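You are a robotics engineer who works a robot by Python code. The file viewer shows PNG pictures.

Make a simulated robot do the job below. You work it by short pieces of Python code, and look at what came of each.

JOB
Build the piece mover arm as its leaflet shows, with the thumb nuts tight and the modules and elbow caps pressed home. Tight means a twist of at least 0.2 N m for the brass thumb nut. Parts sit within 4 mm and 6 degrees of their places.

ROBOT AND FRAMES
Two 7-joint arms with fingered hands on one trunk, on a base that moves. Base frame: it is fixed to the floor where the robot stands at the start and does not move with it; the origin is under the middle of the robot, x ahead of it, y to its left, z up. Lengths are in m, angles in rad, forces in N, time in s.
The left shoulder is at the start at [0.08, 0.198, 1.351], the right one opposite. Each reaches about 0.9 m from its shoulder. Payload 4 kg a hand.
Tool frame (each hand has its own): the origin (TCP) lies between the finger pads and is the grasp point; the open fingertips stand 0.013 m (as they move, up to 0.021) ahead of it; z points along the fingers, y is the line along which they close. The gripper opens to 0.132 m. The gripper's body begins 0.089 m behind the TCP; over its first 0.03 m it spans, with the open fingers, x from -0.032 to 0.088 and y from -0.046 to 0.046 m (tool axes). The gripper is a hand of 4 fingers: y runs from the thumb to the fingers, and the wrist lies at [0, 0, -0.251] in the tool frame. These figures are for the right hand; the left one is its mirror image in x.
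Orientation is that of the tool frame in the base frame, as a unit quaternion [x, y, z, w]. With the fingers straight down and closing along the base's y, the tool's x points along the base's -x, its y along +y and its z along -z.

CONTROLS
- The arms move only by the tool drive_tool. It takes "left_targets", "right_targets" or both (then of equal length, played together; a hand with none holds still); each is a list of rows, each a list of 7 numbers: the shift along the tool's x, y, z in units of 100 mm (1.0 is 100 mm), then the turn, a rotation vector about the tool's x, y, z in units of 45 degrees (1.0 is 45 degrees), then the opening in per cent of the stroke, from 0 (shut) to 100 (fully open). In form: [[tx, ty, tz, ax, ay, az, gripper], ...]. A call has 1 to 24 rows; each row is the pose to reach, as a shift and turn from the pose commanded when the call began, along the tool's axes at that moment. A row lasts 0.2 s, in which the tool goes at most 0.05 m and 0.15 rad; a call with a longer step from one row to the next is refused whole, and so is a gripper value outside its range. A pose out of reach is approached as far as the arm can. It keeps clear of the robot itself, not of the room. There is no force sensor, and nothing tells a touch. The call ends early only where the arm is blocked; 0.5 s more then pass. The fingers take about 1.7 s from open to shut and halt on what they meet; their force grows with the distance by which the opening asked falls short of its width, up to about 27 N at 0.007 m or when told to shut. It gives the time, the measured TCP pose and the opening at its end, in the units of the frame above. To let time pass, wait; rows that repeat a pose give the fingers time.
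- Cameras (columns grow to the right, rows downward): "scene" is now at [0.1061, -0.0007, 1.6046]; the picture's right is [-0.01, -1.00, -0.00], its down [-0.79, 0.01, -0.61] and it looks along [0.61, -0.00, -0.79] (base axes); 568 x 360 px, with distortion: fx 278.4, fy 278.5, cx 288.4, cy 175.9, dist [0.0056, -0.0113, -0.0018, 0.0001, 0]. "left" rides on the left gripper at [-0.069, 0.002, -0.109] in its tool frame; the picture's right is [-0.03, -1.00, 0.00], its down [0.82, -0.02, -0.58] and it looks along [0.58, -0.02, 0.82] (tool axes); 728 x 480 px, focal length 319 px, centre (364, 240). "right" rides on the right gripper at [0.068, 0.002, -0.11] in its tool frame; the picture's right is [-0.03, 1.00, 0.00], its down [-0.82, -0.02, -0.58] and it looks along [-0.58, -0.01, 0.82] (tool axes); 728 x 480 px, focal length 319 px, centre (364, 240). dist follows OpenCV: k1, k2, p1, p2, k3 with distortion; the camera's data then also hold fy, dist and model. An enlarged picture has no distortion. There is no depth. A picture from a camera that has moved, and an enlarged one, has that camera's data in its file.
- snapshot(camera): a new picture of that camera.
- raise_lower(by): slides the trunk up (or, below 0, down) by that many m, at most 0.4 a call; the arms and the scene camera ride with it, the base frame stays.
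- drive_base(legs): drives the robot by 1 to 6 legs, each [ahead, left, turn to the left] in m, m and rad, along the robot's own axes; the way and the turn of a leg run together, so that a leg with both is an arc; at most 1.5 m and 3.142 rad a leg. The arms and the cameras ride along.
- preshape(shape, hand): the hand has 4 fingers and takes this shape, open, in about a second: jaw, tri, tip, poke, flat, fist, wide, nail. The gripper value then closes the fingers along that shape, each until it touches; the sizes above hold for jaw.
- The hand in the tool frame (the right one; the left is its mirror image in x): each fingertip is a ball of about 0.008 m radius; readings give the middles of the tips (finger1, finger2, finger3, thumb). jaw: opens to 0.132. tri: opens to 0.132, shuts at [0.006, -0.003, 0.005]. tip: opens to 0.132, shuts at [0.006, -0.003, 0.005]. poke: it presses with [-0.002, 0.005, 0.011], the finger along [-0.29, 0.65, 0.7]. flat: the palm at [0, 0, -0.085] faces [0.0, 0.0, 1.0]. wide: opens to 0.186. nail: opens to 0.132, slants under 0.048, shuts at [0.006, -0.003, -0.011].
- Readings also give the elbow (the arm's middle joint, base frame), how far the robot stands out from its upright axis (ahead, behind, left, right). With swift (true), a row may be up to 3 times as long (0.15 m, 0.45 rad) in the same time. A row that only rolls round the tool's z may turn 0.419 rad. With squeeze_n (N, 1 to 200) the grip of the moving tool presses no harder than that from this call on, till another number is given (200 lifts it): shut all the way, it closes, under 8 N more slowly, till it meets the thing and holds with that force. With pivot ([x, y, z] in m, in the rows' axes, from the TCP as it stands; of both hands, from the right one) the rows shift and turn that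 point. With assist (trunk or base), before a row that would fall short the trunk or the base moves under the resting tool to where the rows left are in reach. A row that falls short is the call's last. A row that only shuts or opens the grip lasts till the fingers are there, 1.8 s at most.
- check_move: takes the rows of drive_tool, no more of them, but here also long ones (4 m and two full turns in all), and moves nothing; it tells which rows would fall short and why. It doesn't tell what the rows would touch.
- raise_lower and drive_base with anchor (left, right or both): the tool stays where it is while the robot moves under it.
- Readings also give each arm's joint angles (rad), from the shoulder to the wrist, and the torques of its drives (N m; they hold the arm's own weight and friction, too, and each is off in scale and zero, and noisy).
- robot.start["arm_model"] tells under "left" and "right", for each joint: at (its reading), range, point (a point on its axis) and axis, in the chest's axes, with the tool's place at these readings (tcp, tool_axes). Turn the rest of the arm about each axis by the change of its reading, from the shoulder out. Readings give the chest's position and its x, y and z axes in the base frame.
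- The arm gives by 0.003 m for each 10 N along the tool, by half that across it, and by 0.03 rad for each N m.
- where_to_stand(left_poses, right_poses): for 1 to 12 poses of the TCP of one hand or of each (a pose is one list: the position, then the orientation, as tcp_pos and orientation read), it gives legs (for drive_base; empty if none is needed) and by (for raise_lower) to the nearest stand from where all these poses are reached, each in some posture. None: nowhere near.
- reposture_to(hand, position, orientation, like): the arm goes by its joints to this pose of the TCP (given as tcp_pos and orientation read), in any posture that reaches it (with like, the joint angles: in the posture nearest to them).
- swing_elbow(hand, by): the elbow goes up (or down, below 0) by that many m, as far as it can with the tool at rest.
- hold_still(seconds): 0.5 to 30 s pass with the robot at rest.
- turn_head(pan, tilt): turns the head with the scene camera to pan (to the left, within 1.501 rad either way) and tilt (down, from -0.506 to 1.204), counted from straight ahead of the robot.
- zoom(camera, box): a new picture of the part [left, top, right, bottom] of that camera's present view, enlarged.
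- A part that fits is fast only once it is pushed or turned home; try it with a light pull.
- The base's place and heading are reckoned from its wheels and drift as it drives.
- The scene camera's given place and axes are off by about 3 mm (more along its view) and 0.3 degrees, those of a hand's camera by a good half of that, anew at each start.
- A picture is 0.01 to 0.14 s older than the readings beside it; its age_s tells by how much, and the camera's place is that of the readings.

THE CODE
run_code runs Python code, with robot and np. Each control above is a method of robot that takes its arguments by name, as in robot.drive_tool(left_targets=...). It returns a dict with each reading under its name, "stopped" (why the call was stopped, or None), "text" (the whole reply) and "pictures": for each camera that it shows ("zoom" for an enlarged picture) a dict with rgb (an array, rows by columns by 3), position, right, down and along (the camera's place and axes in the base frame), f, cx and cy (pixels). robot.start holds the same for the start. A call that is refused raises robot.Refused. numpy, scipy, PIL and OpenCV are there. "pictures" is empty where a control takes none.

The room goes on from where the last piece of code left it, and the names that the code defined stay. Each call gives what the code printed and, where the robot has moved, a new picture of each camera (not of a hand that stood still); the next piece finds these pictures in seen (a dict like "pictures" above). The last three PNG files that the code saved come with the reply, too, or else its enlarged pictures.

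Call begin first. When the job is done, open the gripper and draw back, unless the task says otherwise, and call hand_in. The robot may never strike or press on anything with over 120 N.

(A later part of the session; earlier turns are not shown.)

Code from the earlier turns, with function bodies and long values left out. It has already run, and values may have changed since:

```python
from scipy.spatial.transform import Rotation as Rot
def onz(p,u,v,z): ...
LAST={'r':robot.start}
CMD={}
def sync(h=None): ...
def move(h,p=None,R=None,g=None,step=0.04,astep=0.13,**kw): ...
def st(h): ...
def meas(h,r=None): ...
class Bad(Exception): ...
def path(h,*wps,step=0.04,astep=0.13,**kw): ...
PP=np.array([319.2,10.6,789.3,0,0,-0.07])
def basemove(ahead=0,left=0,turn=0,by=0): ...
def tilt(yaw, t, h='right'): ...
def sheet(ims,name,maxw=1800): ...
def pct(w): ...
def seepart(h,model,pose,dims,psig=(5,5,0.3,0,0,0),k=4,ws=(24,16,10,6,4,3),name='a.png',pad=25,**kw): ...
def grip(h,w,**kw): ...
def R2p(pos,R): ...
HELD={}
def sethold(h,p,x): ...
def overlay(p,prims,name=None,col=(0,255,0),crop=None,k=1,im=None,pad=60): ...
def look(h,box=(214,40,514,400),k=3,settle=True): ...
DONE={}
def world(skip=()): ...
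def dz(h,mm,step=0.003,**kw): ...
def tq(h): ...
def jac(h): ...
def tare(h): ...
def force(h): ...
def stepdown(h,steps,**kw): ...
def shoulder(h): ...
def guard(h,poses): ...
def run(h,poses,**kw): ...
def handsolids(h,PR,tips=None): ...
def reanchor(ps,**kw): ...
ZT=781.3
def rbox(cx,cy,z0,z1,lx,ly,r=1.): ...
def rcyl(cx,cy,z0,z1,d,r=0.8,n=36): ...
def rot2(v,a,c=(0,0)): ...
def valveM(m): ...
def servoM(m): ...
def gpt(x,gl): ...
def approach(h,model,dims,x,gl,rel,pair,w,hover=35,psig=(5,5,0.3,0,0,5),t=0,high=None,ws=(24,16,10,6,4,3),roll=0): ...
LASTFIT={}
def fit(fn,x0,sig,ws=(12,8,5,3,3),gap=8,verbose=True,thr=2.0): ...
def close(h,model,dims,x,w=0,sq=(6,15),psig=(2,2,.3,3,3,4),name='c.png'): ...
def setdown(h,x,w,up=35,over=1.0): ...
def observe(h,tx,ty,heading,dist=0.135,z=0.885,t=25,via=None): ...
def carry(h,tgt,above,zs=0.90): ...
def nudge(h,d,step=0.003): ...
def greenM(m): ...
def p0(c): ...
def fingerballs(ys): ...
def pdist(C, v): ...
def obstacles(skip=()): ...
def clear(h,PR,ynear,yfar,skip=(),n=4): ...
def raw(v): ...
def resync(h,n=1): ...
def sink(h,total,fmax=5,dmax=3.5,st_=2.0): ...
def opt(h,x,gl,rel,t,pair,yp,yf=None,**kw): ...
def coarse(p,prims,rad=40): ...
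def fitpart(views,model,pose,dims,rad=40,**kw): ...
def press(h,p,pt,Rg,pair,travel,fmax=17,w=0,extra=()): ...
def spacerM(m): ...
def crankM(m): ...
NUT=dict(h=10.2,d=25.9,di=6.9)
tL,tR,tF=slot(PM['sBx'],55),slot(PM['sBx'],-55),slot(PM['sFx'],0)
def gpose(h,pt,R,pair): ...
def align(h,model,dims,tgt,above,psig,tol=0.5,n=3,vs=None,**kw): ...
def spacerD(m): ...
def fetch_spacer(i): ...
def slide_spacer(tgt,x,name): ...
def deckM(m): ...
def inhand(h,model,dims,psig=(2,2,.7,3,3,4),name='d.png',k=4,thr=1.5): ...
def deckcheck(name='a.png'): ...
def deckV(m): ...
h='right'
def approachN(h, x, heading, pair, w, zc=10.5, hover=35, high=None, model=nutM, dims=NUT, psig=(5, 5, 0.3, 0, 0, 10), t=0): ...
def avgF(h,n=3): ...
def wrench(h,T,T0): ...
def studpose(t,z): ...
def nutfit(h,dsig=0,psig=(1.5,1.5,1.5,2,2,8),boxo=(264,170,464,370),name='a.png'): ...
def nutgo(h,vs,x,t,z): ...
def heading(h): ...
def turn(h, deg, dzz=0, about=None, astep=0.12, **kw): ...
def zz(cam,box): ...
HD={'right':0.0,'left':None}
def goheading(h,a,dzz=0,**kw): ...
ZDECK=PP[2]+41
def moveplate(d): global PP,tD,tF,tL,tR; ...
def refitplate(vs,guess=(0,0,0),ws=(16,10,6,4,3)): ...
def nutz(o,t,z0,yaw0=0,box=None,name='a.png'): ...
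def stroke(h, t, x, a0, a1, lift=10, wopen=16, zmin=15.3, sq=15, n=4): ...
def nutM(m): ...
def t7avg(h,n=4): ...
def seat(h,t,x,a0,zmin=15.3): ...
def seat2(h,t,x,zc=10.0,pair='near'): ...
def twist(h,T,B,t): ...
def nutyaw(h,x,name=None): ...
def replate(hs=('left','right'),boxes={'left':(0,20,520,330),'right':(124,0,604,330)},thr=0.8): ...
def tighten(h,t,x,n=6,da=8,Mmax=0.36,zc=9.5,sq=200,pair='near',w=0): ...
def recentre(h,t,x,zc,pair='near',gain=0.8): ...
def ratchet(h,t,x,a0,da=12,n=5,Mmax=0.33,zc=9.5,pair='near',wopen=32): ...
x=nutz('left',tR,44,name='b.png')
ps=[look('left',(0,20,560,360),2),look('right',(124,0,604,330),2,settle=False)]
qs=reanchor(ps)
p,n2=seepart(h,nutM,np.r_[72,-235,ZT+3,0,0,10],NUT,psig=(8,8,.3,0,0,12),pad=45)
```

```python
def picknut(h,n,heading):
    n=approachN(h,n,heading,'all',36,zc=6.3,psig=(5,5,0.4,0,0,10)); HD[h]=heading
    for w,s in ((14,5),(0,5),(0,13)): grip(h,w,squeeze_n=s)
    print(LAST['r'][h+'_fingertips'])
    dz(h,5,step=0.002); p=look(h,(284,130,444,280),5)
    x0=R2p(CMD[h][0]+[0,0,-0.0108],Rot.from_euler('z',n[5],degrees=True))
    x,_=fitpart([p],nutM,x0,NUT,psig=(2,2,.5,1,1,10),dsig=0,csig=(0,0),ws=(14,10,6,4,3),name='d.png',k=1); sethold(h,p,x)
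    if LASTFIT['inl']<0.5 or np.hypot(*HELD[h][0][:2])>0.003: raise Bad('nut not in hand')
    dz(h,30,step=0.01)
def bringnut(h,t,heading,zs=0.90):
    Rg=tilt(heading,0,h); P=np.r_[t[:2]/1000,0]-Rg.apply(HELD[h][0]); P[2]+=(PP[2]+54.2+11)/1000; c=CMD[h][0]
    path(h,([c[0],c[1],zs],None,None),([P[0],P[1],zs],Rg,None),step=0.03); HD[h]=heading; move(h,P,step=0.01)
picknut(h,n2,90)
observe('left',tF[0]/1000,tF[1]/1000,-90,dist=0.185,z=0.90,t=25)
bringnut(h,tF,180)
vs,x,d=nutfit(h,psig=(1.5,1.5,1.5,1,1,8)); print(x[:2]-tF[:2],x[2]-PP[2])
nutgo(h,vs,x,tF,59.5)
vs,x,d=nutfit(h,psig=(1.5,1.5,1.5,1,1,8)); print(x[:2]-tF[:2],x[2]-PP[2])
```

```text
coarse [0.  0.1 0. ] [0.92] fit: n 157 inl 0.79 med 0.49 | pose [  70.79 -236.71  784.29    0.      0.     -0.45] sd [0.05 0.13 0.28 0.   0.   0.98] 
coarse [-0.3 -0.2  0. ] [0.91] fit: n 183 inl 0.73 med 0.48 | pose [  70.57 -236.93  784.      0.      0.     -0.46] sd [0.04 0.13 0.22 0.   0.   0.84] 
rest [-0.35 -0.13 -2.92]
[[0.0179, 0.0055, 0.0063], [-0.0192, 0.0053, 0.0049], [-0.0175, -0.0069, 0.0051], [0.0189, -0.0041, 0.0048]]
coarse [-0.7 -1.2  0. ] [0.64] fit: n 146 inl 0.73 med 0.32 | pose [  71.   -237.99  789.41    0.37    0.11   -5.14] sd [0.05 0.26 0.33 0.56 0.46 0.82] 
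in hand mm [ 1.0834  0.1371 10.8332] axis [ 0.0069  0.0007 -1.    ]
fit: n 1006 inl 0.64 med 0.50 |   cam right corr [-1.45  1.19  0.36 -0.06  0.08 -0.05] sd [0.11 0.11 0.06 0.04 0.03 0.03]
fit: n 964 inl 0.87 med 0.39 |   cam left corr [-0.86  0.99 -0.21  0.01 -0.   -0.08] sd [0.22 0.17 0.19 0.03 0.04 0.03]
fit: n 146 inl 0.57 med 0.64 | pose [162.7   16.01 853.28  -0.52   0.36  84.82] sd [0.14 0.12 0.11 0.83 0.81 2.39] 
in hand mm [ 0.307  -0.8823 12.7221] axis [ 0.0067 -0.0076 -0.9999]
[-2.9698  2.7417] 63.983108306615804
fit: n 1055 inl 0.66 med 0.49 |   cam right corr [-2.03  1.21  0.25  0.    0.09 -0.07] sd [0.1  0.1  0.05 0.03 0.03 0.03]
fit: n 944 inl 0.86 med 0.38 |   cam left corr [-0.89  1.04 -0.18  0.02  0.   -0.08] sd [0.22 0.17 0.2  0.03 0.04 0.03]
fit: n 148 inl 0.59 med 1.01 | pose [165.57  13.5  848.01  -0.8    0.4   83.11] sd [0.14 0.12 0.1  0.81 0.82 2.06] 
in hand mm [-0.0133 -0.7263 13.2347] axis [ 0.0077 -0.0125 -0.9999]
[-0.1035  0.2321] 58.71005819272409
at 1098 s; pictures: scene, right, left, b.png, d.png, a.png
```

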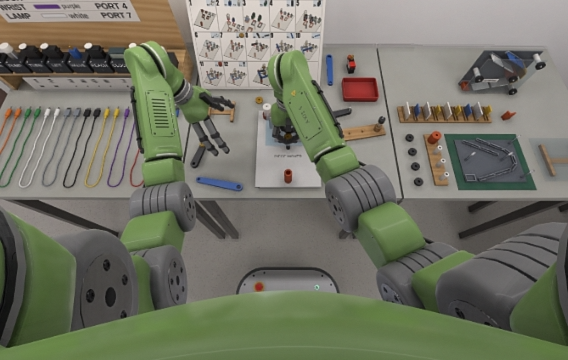

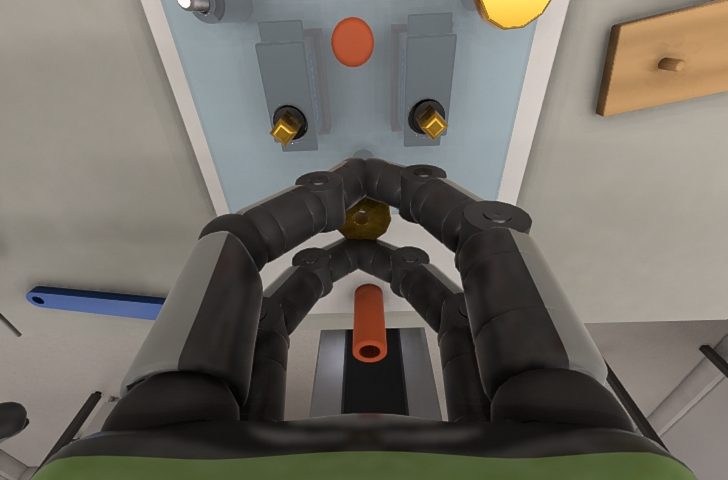

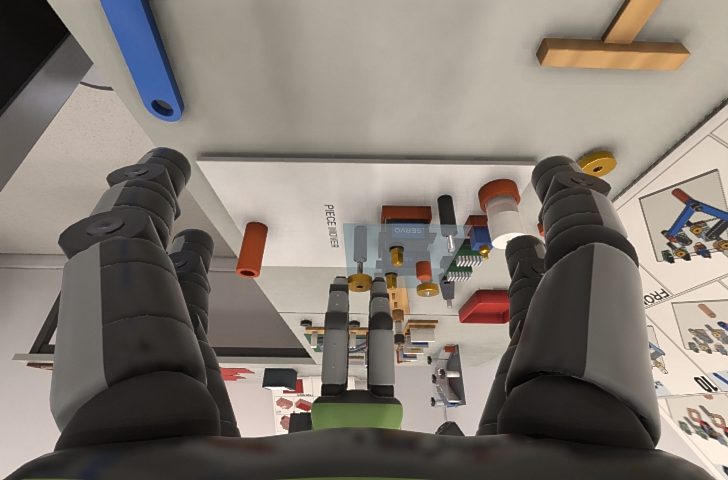

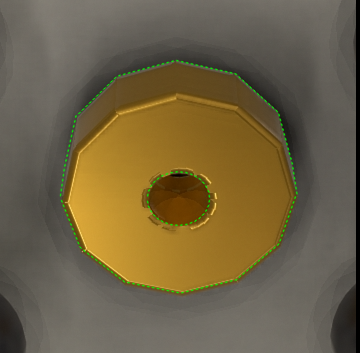

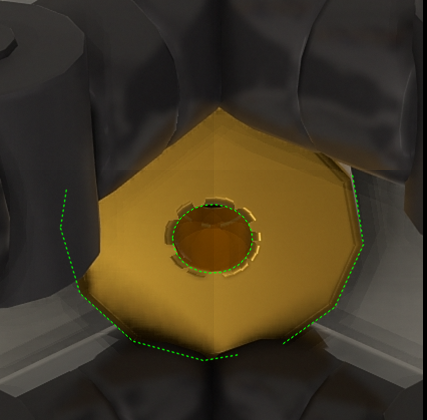

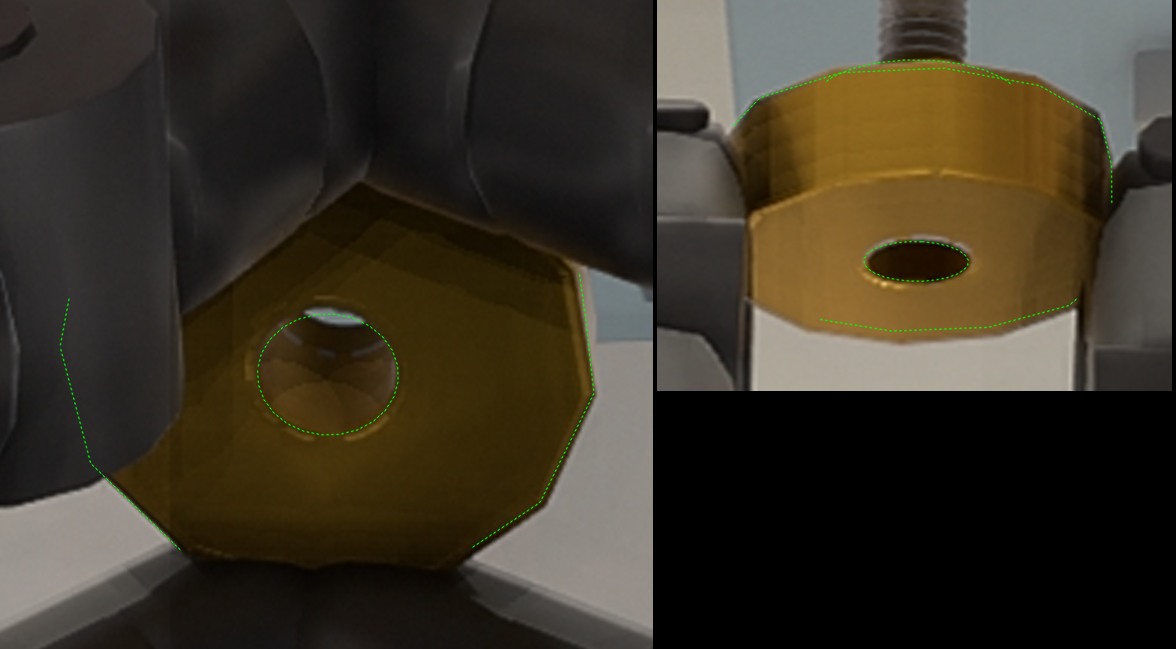

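```python
for tx in (0,5,-5):
    y,_=fitpart(vs,nutM,x+[0,0,0,tx,0,0],NUT,psig=(1.5,1.5,1.5,6,4,8),dsig=0,csig=(0,0),ws=(10,6,4,3),name='a%d.png'%(tx+5),rad=0,k=3); print(y[:2]-tF[:2],y[2]-PP[2])
```

```text
fit: n 146 inl 0.92 med 0.53 | pose [165.42  13.06 848.15  -4.6    2.19  83.3 ] sd [0.13 0.09 0.07 0.49 0.91 1.85] 
[-0.255 -0.207] 58.8537262594009
fit: n 146 inl 0.86 med 0.43 | pose [165.38  13.09 848.17  -4.49   2.1   83.89] sd [0.13 0.09 0.07 0.49 0.92 1.86] 
[-0.2902 -0.1693] 58.87469075176102
fit: n 146 inl 0.88 med 0.47 | pose [165.41  13.07 848.16  -4.63   2.19  83.18] sd [0.13 0.09 0.07 0.49 0.91 1.84] 
[-0.269  -0.1903] 58.8593697508245
at 1098 s; pictures: a5.png, a10.png, a0.png
```

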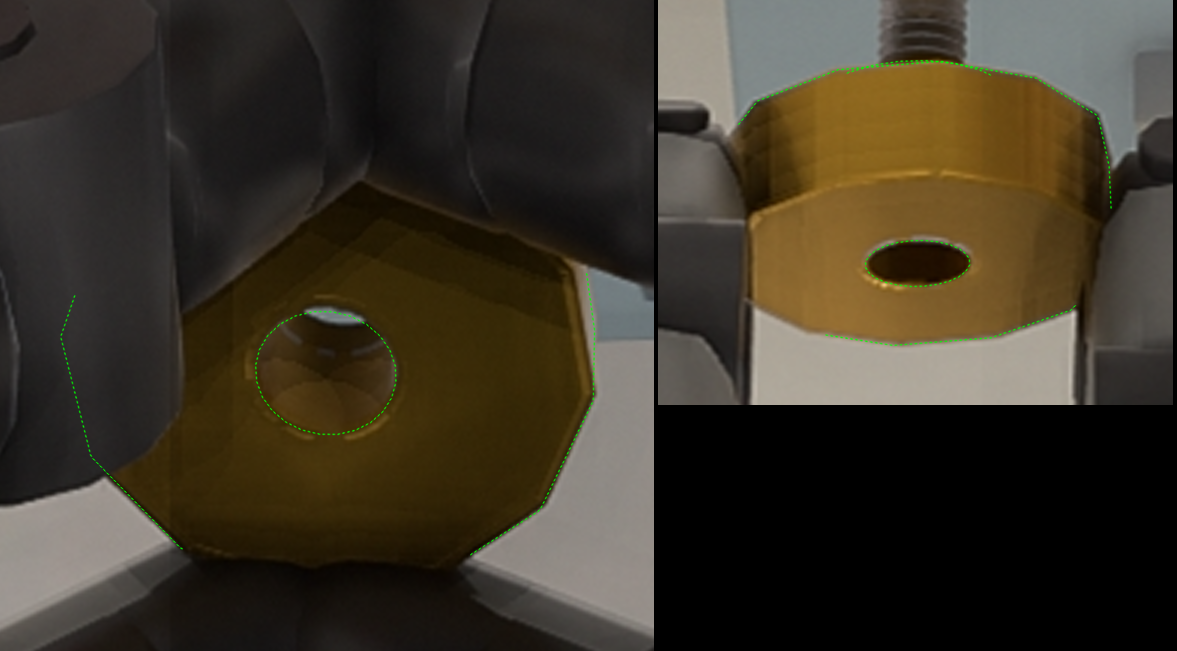

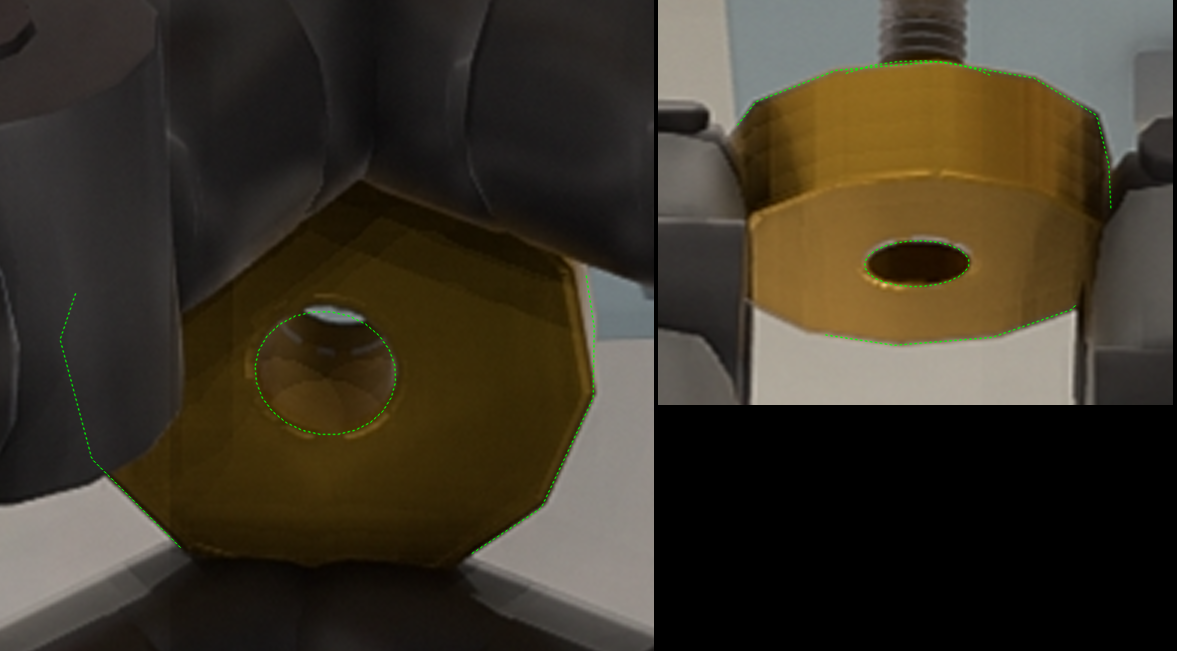

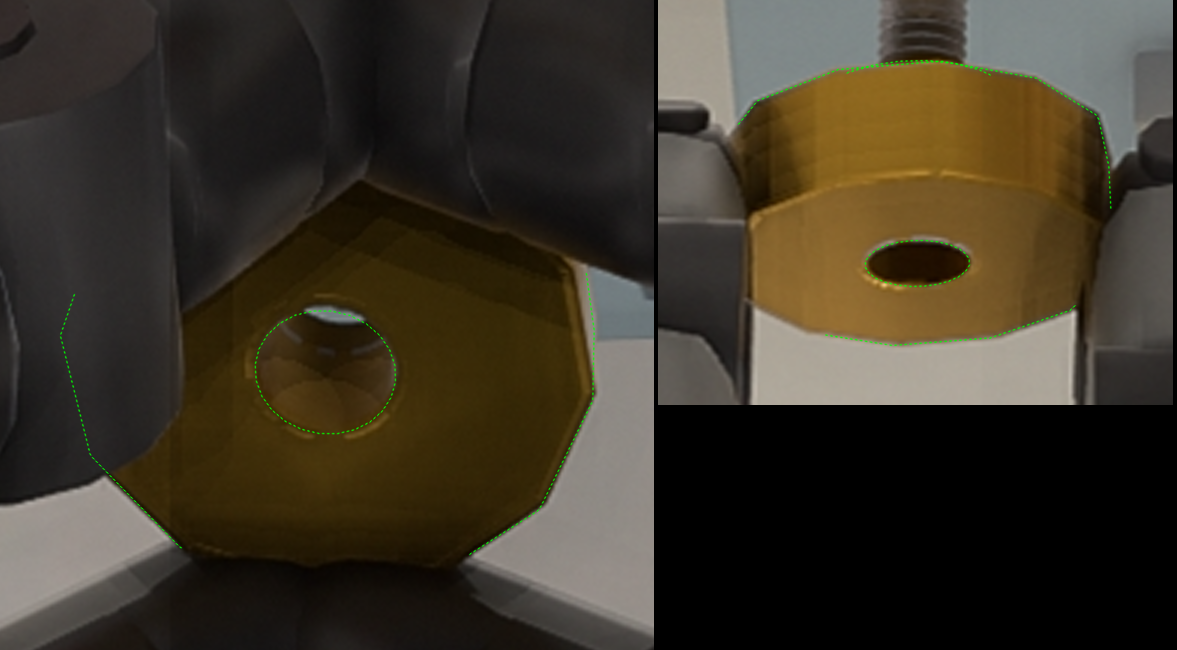

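```python
nudge(h,[0.3,0.3,-1.0]); tare(h)
def nutsink(h,n=12):
    for i in range(n):
        dz(h,-1.2); F=force(h); print('%.1f/%.1f'%(CMD[h][0][2]*1000-PP[2],meas(h)[0][2]*1000-PP[2]),F.round(1),end=' ')
        if F[2]>2.5: break
    print()
nutsink(h,11)
vs,x,d=nutfit(h,psig=(1.5,1.5,2.5,4,4,8)); print(x[:2]-tF[:2],x[2]-PP[2])
```

```text
69.4/68.9 [ 0.8  1.1 -0.5] 68.2/69.6 [0.2 0.4 0. ] 67.0/67.3 [ 0.6  0.8 -0. ] 65.8/66.6 [ 0.2  0.6 -0.3] 64.6/65.1 [0.2 0.6 0.5] 63.4/64.4 [-0.7  0.7  2.1] 62.2/62.6 [-0.8  0.8  3.5] 
fit: n 1096 inl 0.64 med 0.51 |   cam right corr [-0.75  1.82  0.06 -0.02  0.09 -0.04] sd [0.09 0.09 0.05 0.03 0.03 0.02]
fit: n 905 inl 0.87 med 0.40 |   cam left corr [-0.9   0.98 -0.23  0.01  0.   -0.06] sd [0.22 0.17 0.2  0.03 0.04 0.03]
fit: n 149 inl 0.89 med 0.48 | pose [165.58  13.31 837.22  -0.17   0.79  83.98] sd [0.14 0.09 0.08 0.53 0.86 1.9 ] 
in hand mm [-0.2235 -0.838  15.3226] axis [ 0.0148 -0.002  -0.9999]
[-0.0927  0.0481] 47.91942286187327
at 1107 s; pictures: scene, right, a.png
```

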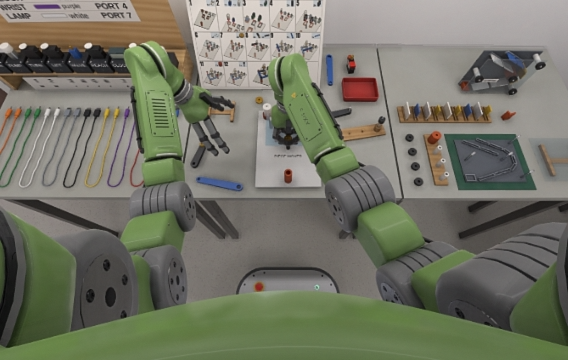

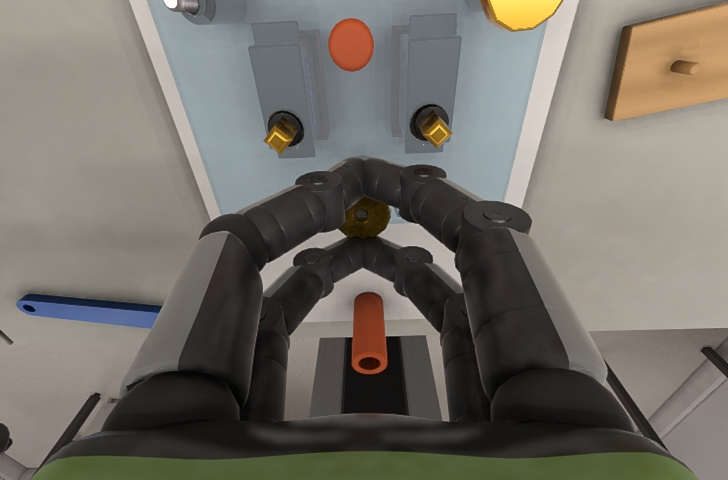

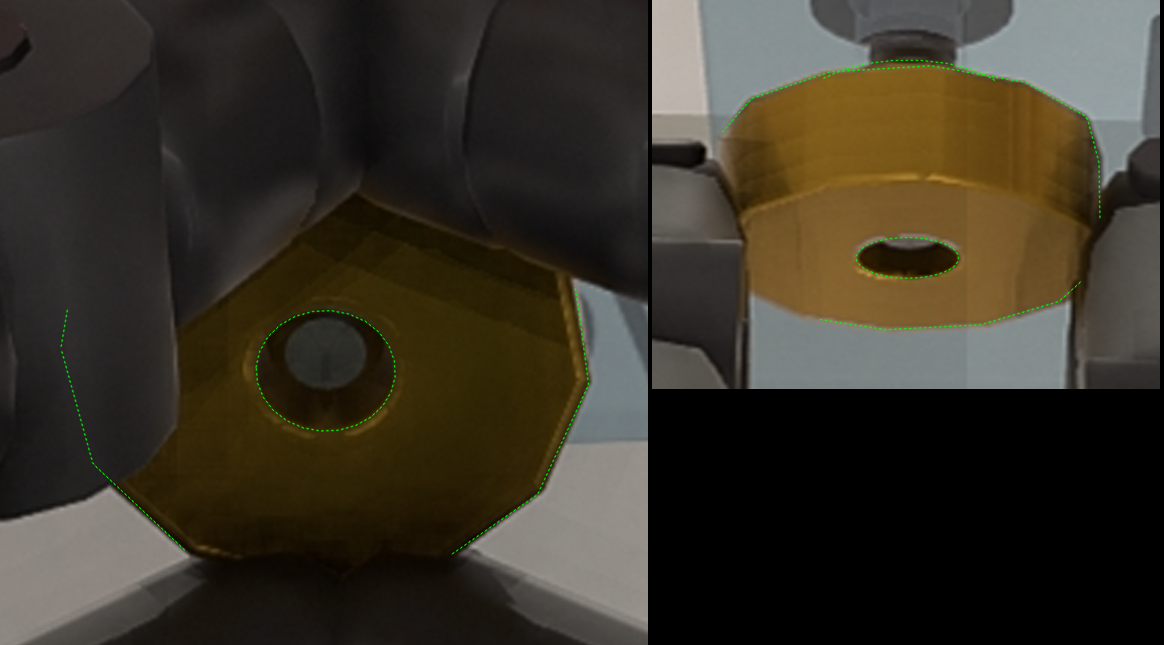

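```python
grip(h,14,squeeze_n=200); dz(h,8,step=0.004)
def clr(h,t,a,y,zt,yf=None,pair='all',skip=()):
    Rg=tilt(a,0,h); P=gpose(h,np.r_[t[:2]/1000,(zt-5)/1000],Rg,pair); yf=y if yf is None else yf
    C,Rr=fingerballs((y,yf) if (pair=='near')==(h=='right') else (yf,y)); C=P*1000+Rg.apply(C); d={}
    for k,vs_ in obstacles(('deckplate','sL','sR','sF','spL','spR','spF','svL','svR','plate')+skip).items():
        vs_=[v for v in vs_ if v[:,2].max()*1000>ZDECK+1.5]
        if vs_: d[k]=min((pdist(C,v*1000)-Rr).min() for v in vs_)
    k=min(d,key=d.get); return '%d:%.1f%s'%(a,d[k],k[:3])
for y in (5,15): print('F',y,' '.join(clr(h,tF,a,y,ZDECK+15.3) for a in range(-90,91,15)))
print('F lifted',' '.join(clr(h,tF,a,15,ZDECK+23) for a in range(-90,91,15)))
for y in (5,15): print('L',y,' '.join(clr(h,tL,a,y,ZDECK+15.3) for a in range(-90,91,15)))
print('L lifted',' '.join(clr(h,tL,a,15,ZDECK+27) for a in range(-90,91,15)))
```

```text
F 5 -90:6.7svR -75:7.5svL -60:11.8svL -45:13.4svL -30:10.1svL -15:7.4svL 0:6.3svR 15:5.8svR 30:8.0svR 45:13.8svR 60:10.7svR 75:6.2svR 90:5.8svR
F 15 -90:2.8svR -75:2.2svL -60:5.4svL -45:10.0svL -30:3.6svL -15:2.2svL 0:4.0svR 15:1.1svR 30:2.1svR 45:8.3svR 60:4.9svR 75:1.0svR 90:2.0svR
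F lifted -90:8.0svR -75:8.2svL -60:11.2svL -45:14.1svL -30:9.7svL -15:8.1svL 0:7.7svR 15:7.0svR 30:8.4svR 45:13.3svR 60:10.6svR 75:7.1svR 90:7.2svR
L 5 -90:5.8pum -75:10.5pum -60:7.0pum -45:4.2pum -30:2.9pum -15:3.1pum 0:4.7pum 15:6.1pum 30:5.0pum 45:3.1pum 60:2.1pum 75:2.8pum 90:5.1pum
L 15 -90:1.6pum -75:5.7svL -60:2.9pum -45:-0.3pum -30:-1.5pum -15:0.3pum 0:4.0pum 15:6.7dec 30:5.6pum 45:1.2pum 60:-1.7pum 75:-1.9pum 90:0.8pum
L lifted -90:10.8pum -75:13.8pum -60:11.9pum -45:8.7pum -30:6.3pum -15:4.8pum 0:7.1pum 15:12.1pum 30:8.8pum 45:4.8pum 60:4.5pum 75:7.2pum 90:9.9pum
at 1110 s; pictures: scene, right
```

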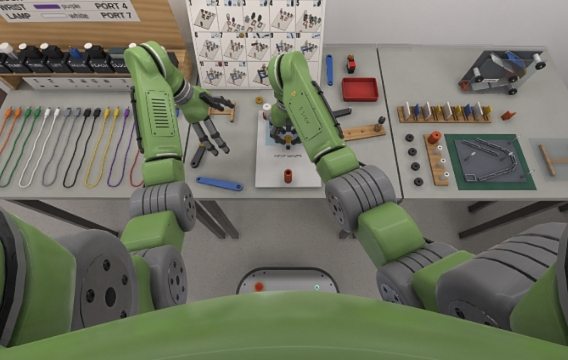

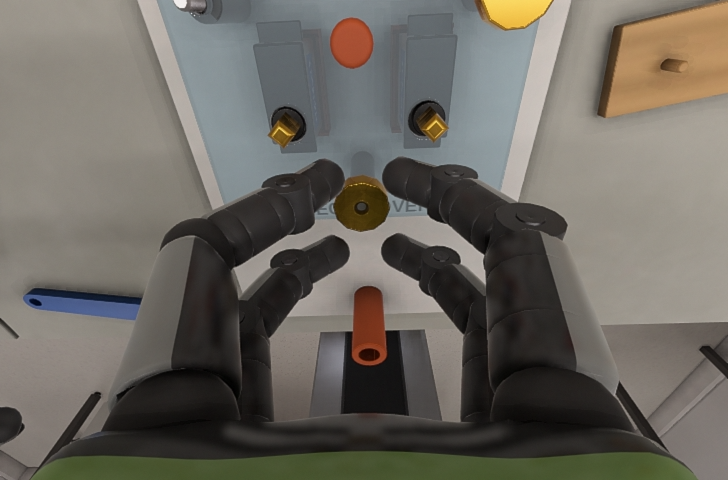

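```python
x=np.r_[tF[:2],PP[2]+47.9,0,0,24]
for i in range(4):
    z0=x[2]; stroke(h,tF,x,220,-45,lift=10,wopen=14); goheading(h,0,astep=0.4)
    x=nutz('left',tF,x[2]-PP[2]-0.7)
    if x[2]>z0-0.3 or x[2]<PP[2]+44.3: break
```

```text
err [-0.1 -0.6  1.8] z 16.0 t7 [0.11, 0.02, 0.06, 0.08] tips [ 2.1  4.8 -3.  -5.2] nut z 47.20 yaw 18.3 inl 0.97 plate inl 0.87 shift px [ 3. -4.]
err [-0.1  0.4  2.5] z 15.8 t7 [0.09, 0.11, 0.08, 0.1] tips [ 2.3  5.6 -2.2 -4.6] nut z 46.50 yaw 2.6 inl 0.93 plate inl 0.87 shift px [ 3. -4.]
err [0.3 0.7 2.1] z 15.3 t7 [0.11, 0.09, 0.11, 0.1] tips [ 3.6  5.  -1.2 -4.9] nut z 45.80 yaw 20.9 inl 0.96 plate inl 0.87 shift px [ 3. -4.]
err [-0.8  0.1  2.2] z 15.3 t7 [0.05, 0.08, 0.08, 0.0] tips [ 3.3  4.2 -3.1 -4.2] nut z 45.11 yaw 9.2 inl 0.92 plate inl 0.87 shift px [ 3. -3.]
at 1180 s; pictures: scene, right, a.png
```

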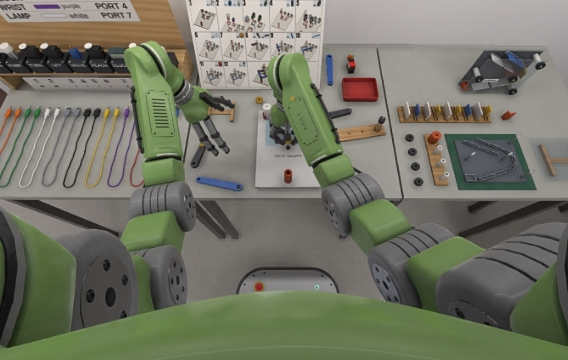

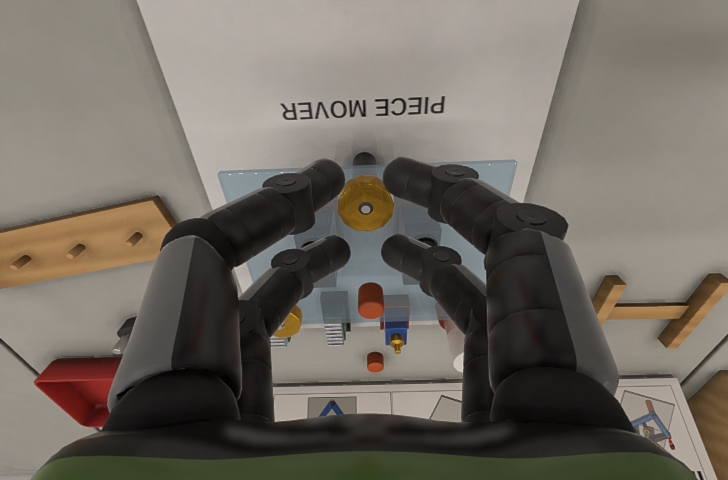

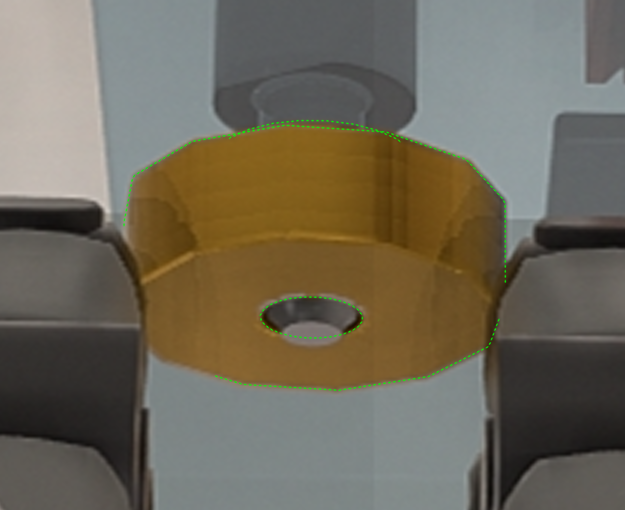

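```python
for i in range(3):
    z0=x[2]; stroke(h,tF,x,220,-45,lift=10,wopen=14,n=6); goheading(h,0,astep=0.4)
    x=nutz('left',tF,x[2]-PP[2]-0.5)
    if x[2]>z0-0.6 or x[2]<PP[2]+44.05: break
```

```text
err [-0.2  0.8  2.2] z 14.3 t7 [0.11, 0.13, 0.05, 0.02, 0.05, 0.09] tips [ 2.1  5.8 -1.9 -5.1] nut z 44.42 yaw 23.9 inl 0.95 plate inl 0.88 shift px [ 3. -4.]
err [-0.3  0.2  2. ] z 15.8 t7 [0.12, 0.14, 0.16, 0.19, 0.31] tips [ 0.7  5.5 -0.4 -5.8] nut z 43.98 yaw 11.3 inl 0.94 plate inl 0.85 shift px [ 3. -4.]
at 1218 s; pictures: scene, a.png
```

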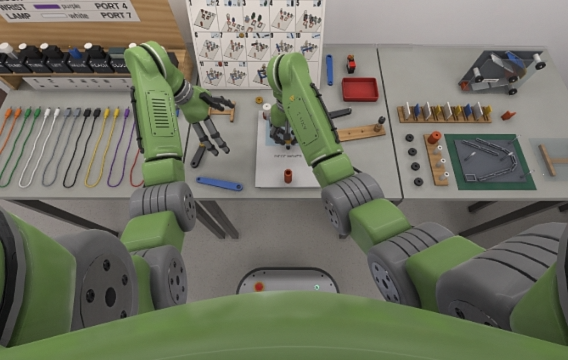

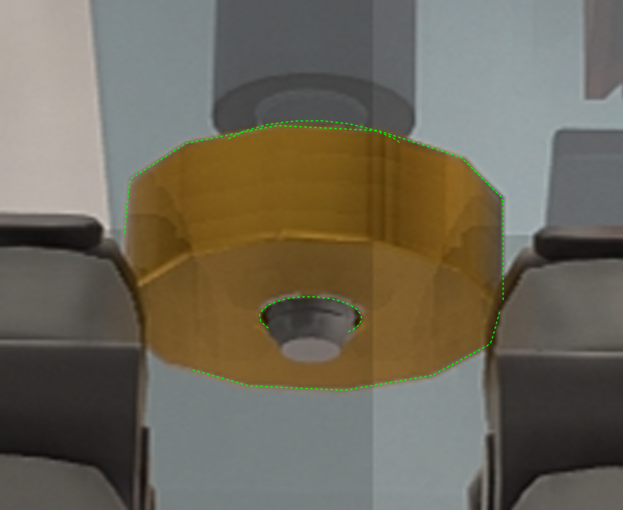

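```python
dz(h,14,step=0.006); goheading(h,190,astep=0.4); grip(h,32)
print(' '.join(clr(h,tF,a,24,ZDECK+14.5,24,'near') for a in (190,180,170)))
seat2(h,tF,x,9.5)
out=ratchet(h,tF,x,190,da=18,n=5,Mmax=0.305)
```

```text
190:14.6svR 180:14.4svL 170:14.7svL
err [0.2 0.  2.8]
0: e [-0.2 -0.2 -0.3] t7net 0.137 M 0.117 [-0.9  1.1 -2.8] nut turned 6.7 (yaw 3.3 inl 0.93) wrist lag 0.21
0: e [-0.2 -0.2 -0.3] t7net 0.303 M 0.282 [ 1.2  1.2 -3.2] nut turned 8.2 (yaw 1.8 inl 0.95) wrist lag 0.66
1: e [ 0.1 -0.  -0.1] t7net 0.197 M 0.192 [ 0.5  0.3 -2.8] nut turned 0.3 (yaw 1.4 inl 0.93) wrist lag 0.19
1: e [ 0.1 -0.  -0.1] t7net 0.333 M 0.288 [ 0.8  2.7 -2.5] nut turned 3.6 (yaw 28.1 inl 0.87) wrist lag 0.47
2: e [-0.3 -0.6 -0.4] t7net 0.157 M 0.155 [ 3.   0.3 -3.7] nut turned 2.6 (yaw 22.3 inl 0.93) wrist lag 0.43
2: e [-0.3 -0.6 -0.4] t7net 0.257 M 0.255 [-0.   0.1 -2.6] nut turned -1.8 (yaw 26.7 inl 0.67) wrist lag 0.41
3: e [ 0.4  0.  -0.2] t7net 0.110 M 0.101 [ 0.4  0.6 -3.1] nut turned 2.5 (yaw 22.7 inl 0.93) wrist lag 0.01
3: e [ 0.4  0.  -0.2] t7net 0.300 M 0.289 [ 0.5  0.7 -1.3] nut turned -1.9 (yaw 27.1 inl 0.63) wrist lag 0.08
at 1294 s; pictures: scene, right, a.png
```

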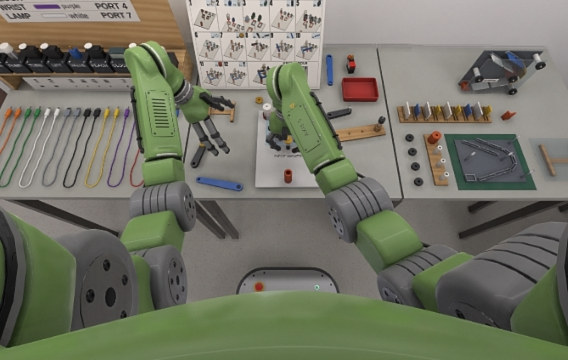

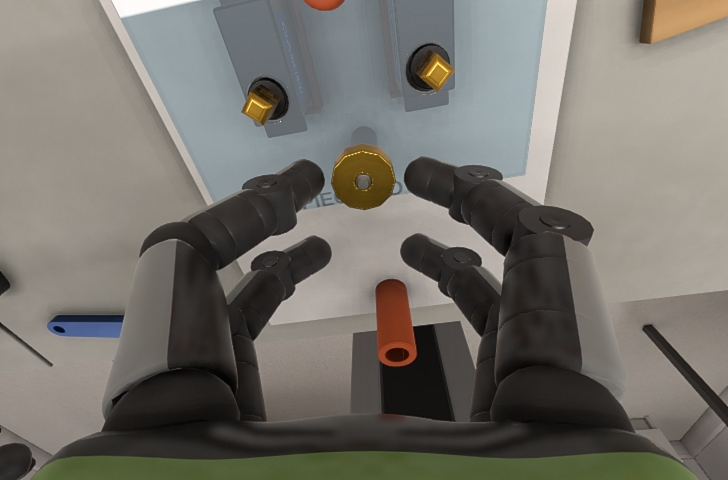

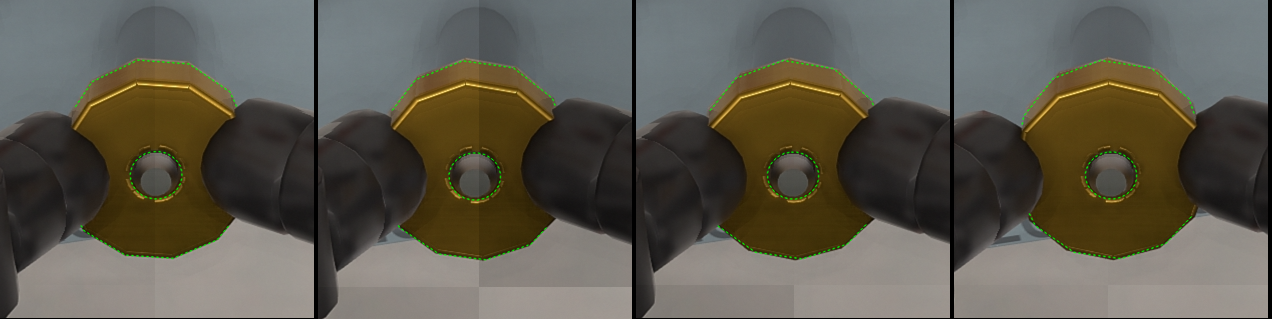

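```python
out=ratchet(h,tF,x,185,da=18,n=2,Mmax=0.305,zc=10.6)
dz(h,25,step=0.008)
x=replate(boxes={'left':(100,60,600,330),'right':(124,0,604,400)})(x); x=nutz('left',tF,44,name='b.png'); DONE['nF']=(nutM,NUT,x.copy())
```

```text
0: e [ 0.3  0.1 -0.4] t7net 0.240 M 0.201 [ 0.4  2.4 -0.4] nut turned 2.3 (yaw 22.8 inl 0.92) wrist lag 0.23
0: e [ 0.3  0.1 -0.4] t7net 0.377 M 0.337 [ 2.5  2.1 -1. ] nut turned 5.3 (yaw 19.8 inl 0.79) wrist lag 0.37
fit: n 2145 inl 0.81 med 0.45 | pose [311.92  14.92   0.     0.     0.    -0.13] sd [0.5  0.49 0.   0.   0.   0.1 ] 
plate moved [ 0.74 -0.59 -0.13] inl 0.81
nut z 43.96 yaw 20.1 inl 0.96 plate inl 0.82 shift px [ 0. -4.]
at 1313 s; pictures: scene, right, a.png, b.png
```

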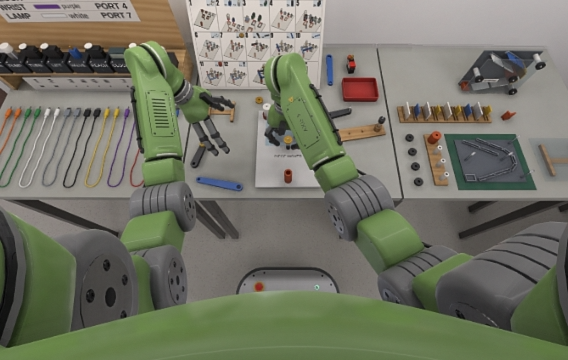

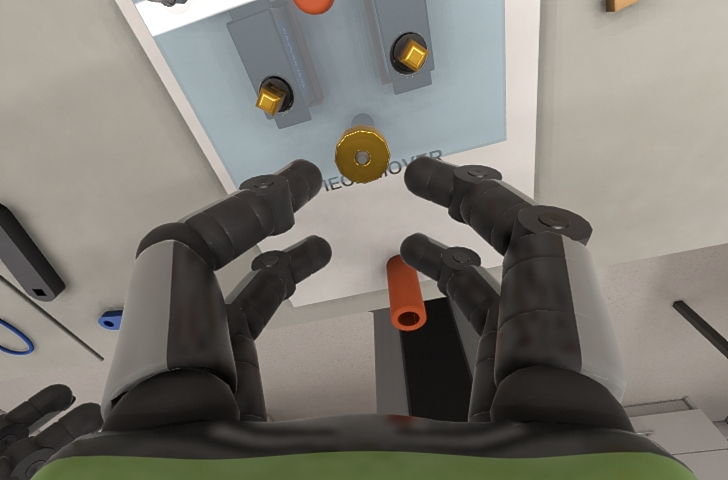

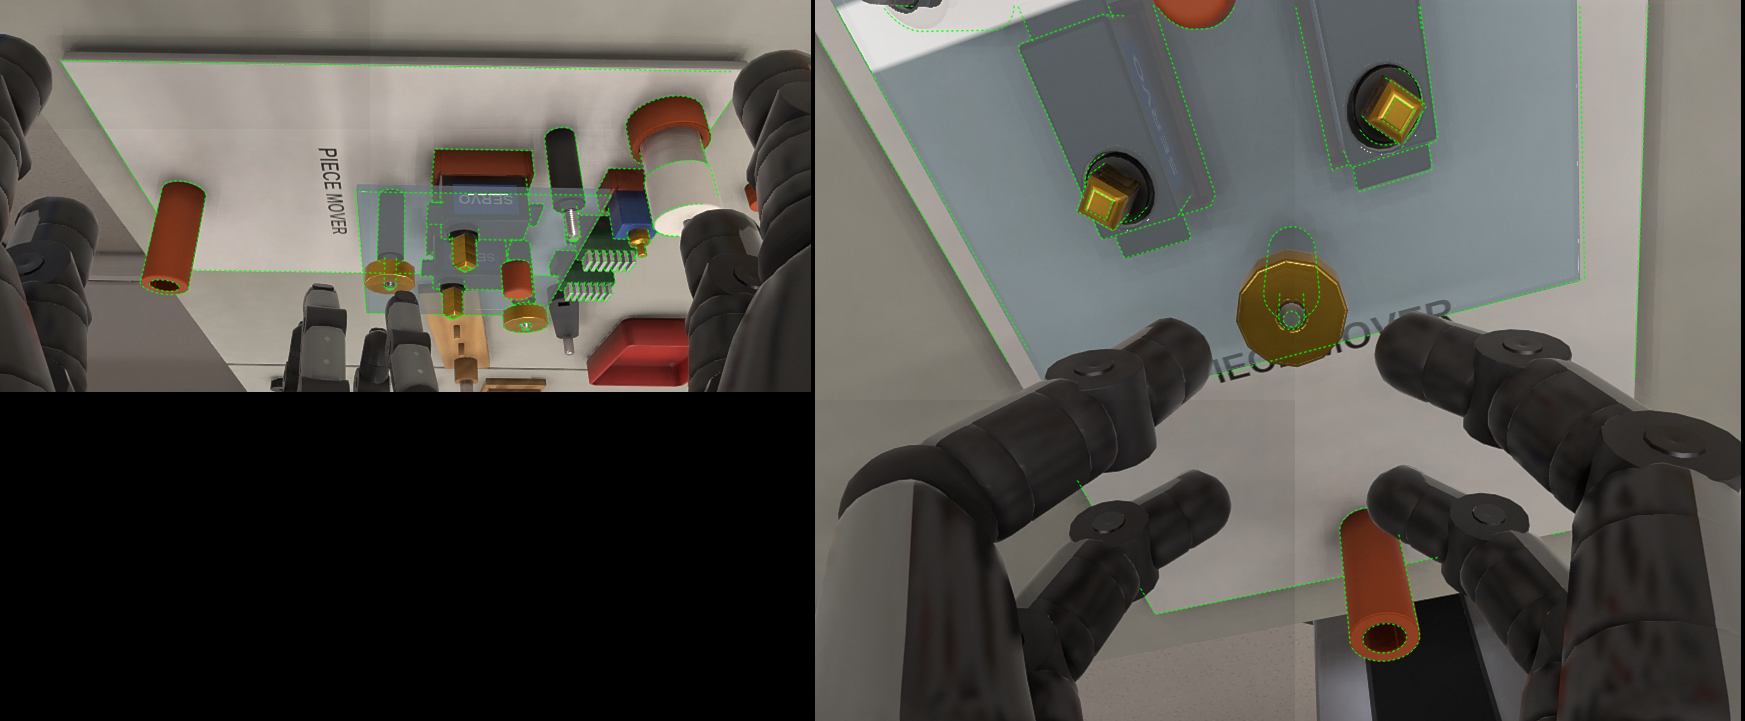

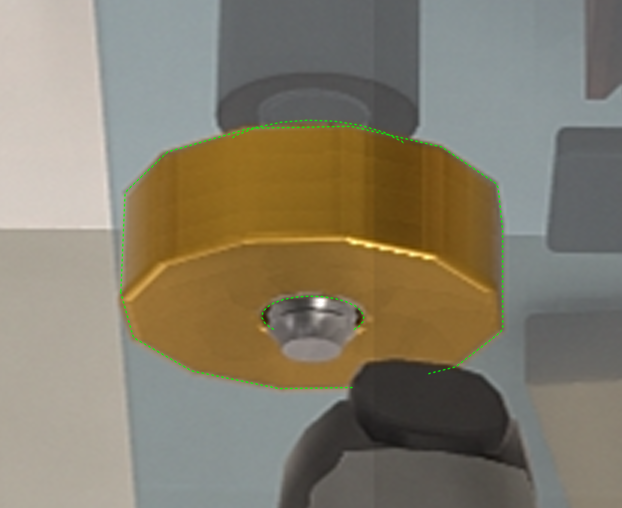

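```python
dz('right',40,step=0.015)
path('right',([0.17,-0.14,0.925],tilt(90,20,'right'),100)); HD['right']=90
dz('left',20,step=0.015)
basemove(ahead=0.09)
ps=[look('left',(0,20,560,360),2),look('right',(124,100,604,400),2,settle=False)]
qs=reanchor(ps); sync(); sheet([overlay(q,world()) for q in qs],'a.png')
for y,yf in ((17,4),(23,23)): print(y,' '.join(clr('left',tL,a,y,ZDECK+15.3,yf,'near') for a in range(60,181,10)))
```

```text
base in T [-0.2774  0.0061  0.    ] 1.0056733925257522 chest z 1.3284
fit: n 698 inl 0.89 med 0.44 |   cam left corr [-1.38  1.3   0.13  0.11 -0.06 -0.05] sd [0.49 0.45 0.34 0.08 0.08 0.05]
fit: n 767 inl 0.87 med 0.42 |   cam right corr [ 1.83  0.13  0.2   0.05  0.02 -0.01] sd [0.48 0.43 0.31 0.08 0.09 0.06]
shift [[-1.4886 -0.6524  0.8755]
 [-1.8635  0.2162 -0.0758]] [[ 0.1091  0.0753 -0.0264]
 [-0.047   0.0045  0.0203]]
17 60:-0.5pum 70:3.3pum 80:5.9pum 90:3.2pum 100:1.7pum 110:1.5pum 120:2.4pum 130:4.6pum 140:7.8pum 150:11.1svL 160:4.8svL 170:0.7svL 180:-0.8svL
23 60:-8.4pum 70:-5.7pum 80:-0.3pum 90:0.2pum 100:-1.6pum 110:-1.9pum 120:-0.8pum 130:2.0pum 140:5.9pum 150:2.6svL 160:-4.0svL 170:-7.8svL 180:-5.8svL
at 1321 s; pictures: scene, right, left, a.png
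```

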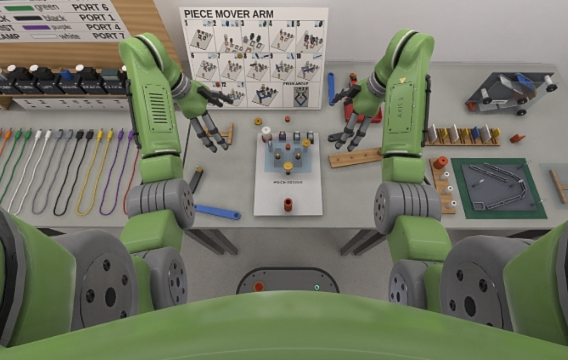

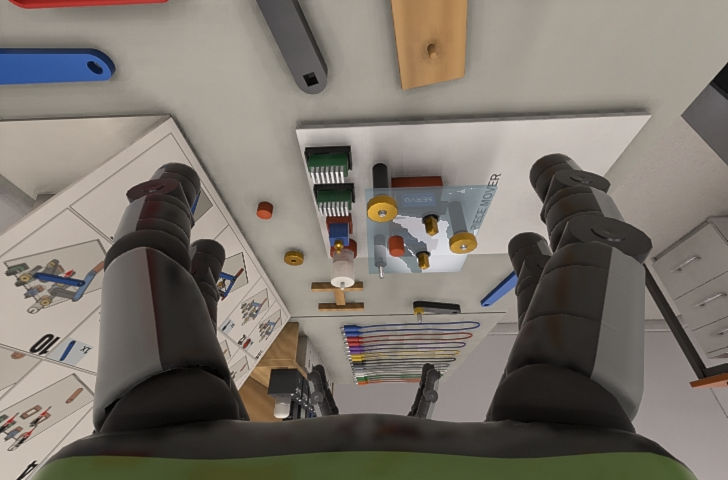

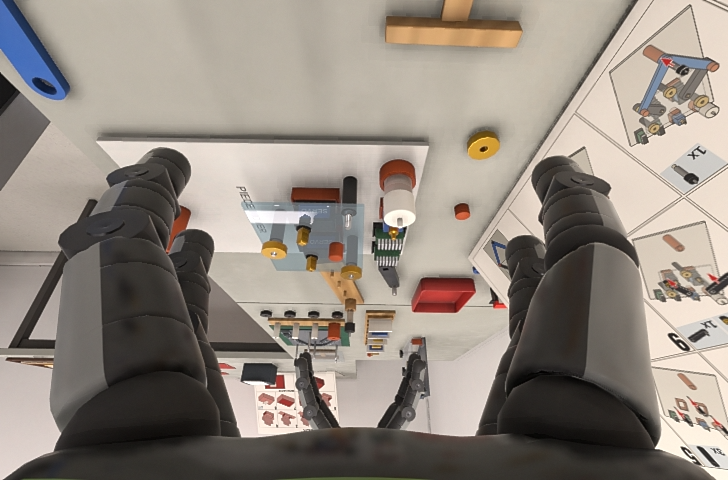

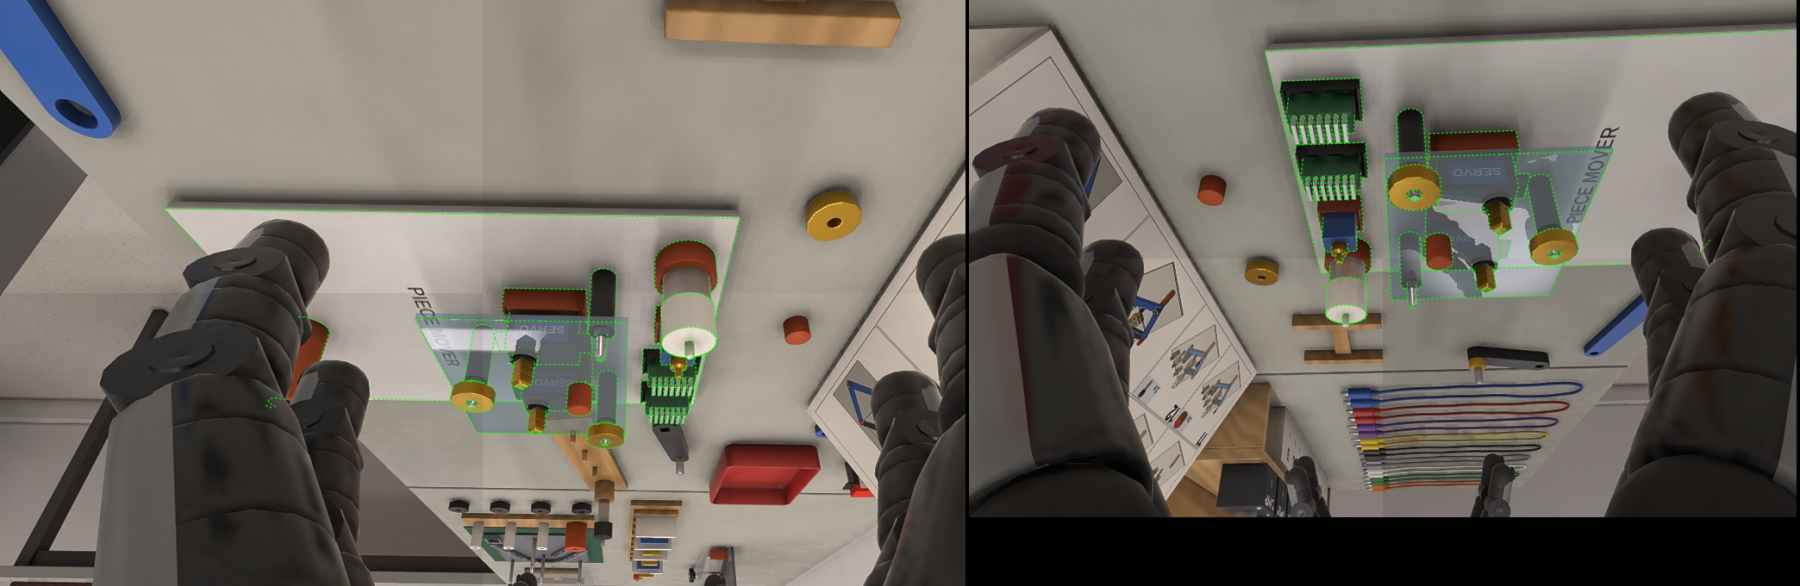

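```python
n3=onz(qs[0],*(np.array([833,219])*(qs[0]['rgb'].shape[1]+qs[1]['rgb'].shape[1]+8)/1800),(ZT+10)/1000)*1000; print(n3)
path('left',([0.20,0.30,0.93],tilt(-90,25,'left'),100))
basemove(ahead=0.04)
ps=[look('left',(100,100,600,400),2),look('right',(124,100,604,400),2,settle=False)]
qs=reanchor(ps); sync()
path(h,([0.30,-0.02,0.925],tilt(90,0,h),pct(36)),([0.357,0.125,0.91],None,None))
n3=approachN(h,np.r_[n3[:2],ZT+3,0,0,10],90,'near',36,zc=6.6,psig=(5,5,0.4,0,0,12),hover=45)
x=close(h,nutM,NUT,n3,w=18,sq=(5,11),psig=(2,2,.5,3,3,8))
dz(h,6,step=0.002); x=inhand(h,nutM,NUT,psig=(2,2,1,4,4,6))
```

```text
[354.4456 117.6963 791.3   ]
base in T [-0.2441  0.0092  0.    ] 0.8307112765400966 chest z 1.3271
fit: n 547 inl 0.89 med 0.42 |   cam left corr [-0.91  1.07 -0.05  0.11 -0.1  -0.  ] sd [0.72 0.65 0.48 0.09 0.09 0.07]
fit: n 732 inl 0.92 med 0.41 |   cam right corr [ 0.58 -0.39  0.18  0.09  0.06 -0.05] sd [0.45 0.47 0.35 0.08 0.08 0.08]
shift [[-1.1165 -0.3882  0.7665]
 [-0.7173 -0.1817 -0.5912]] [[ 0.1027  0.0557 -0.0859]
 [-0.092  -0.0033  0.0748]]
Traceback (most recent call last):
  File "code121", line 8, in approachN
    move(h,P+[0,0,hover/1000],step=0.015); note(robot.hold_still(seconds=0.8))
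    ~~~~^^^^^^^^^^^^^^^^^^^^^^^^^^^^^^^^^
  File "code5", line 39, in move
    return run(h,path_rows(h,[(p,R,g)],step,astep),**kw)
  File "code51", line 13, in run
    return _run(h,poses,**kw)
  File "code26", line 9, in run
    if not c.startswith('every'): raise Bad(c[:400])
                                  ^^^^^^^^^^^^^^^^^^
Bad: right hand would fall short: row 5 (row 5: the arm is stretched; short by 0.013 m and 0.0 rad; the last pose is in reach with the trunk moved by -0.05 m; with assist the robot looks for a place from which the rows are in reach)
right fingertips at the last pose, as now bent (base frame): [[0.874, 0.086, 0.835], [0.881, 0.121, 0.835], [0.932, 0.112, 0.835], [0.926, 0.076, 0.835]]
at 1329 s; pictures: scene, right, left, 4095_zoom.png, 4096_zoom.png, 4097_zoom.png
```

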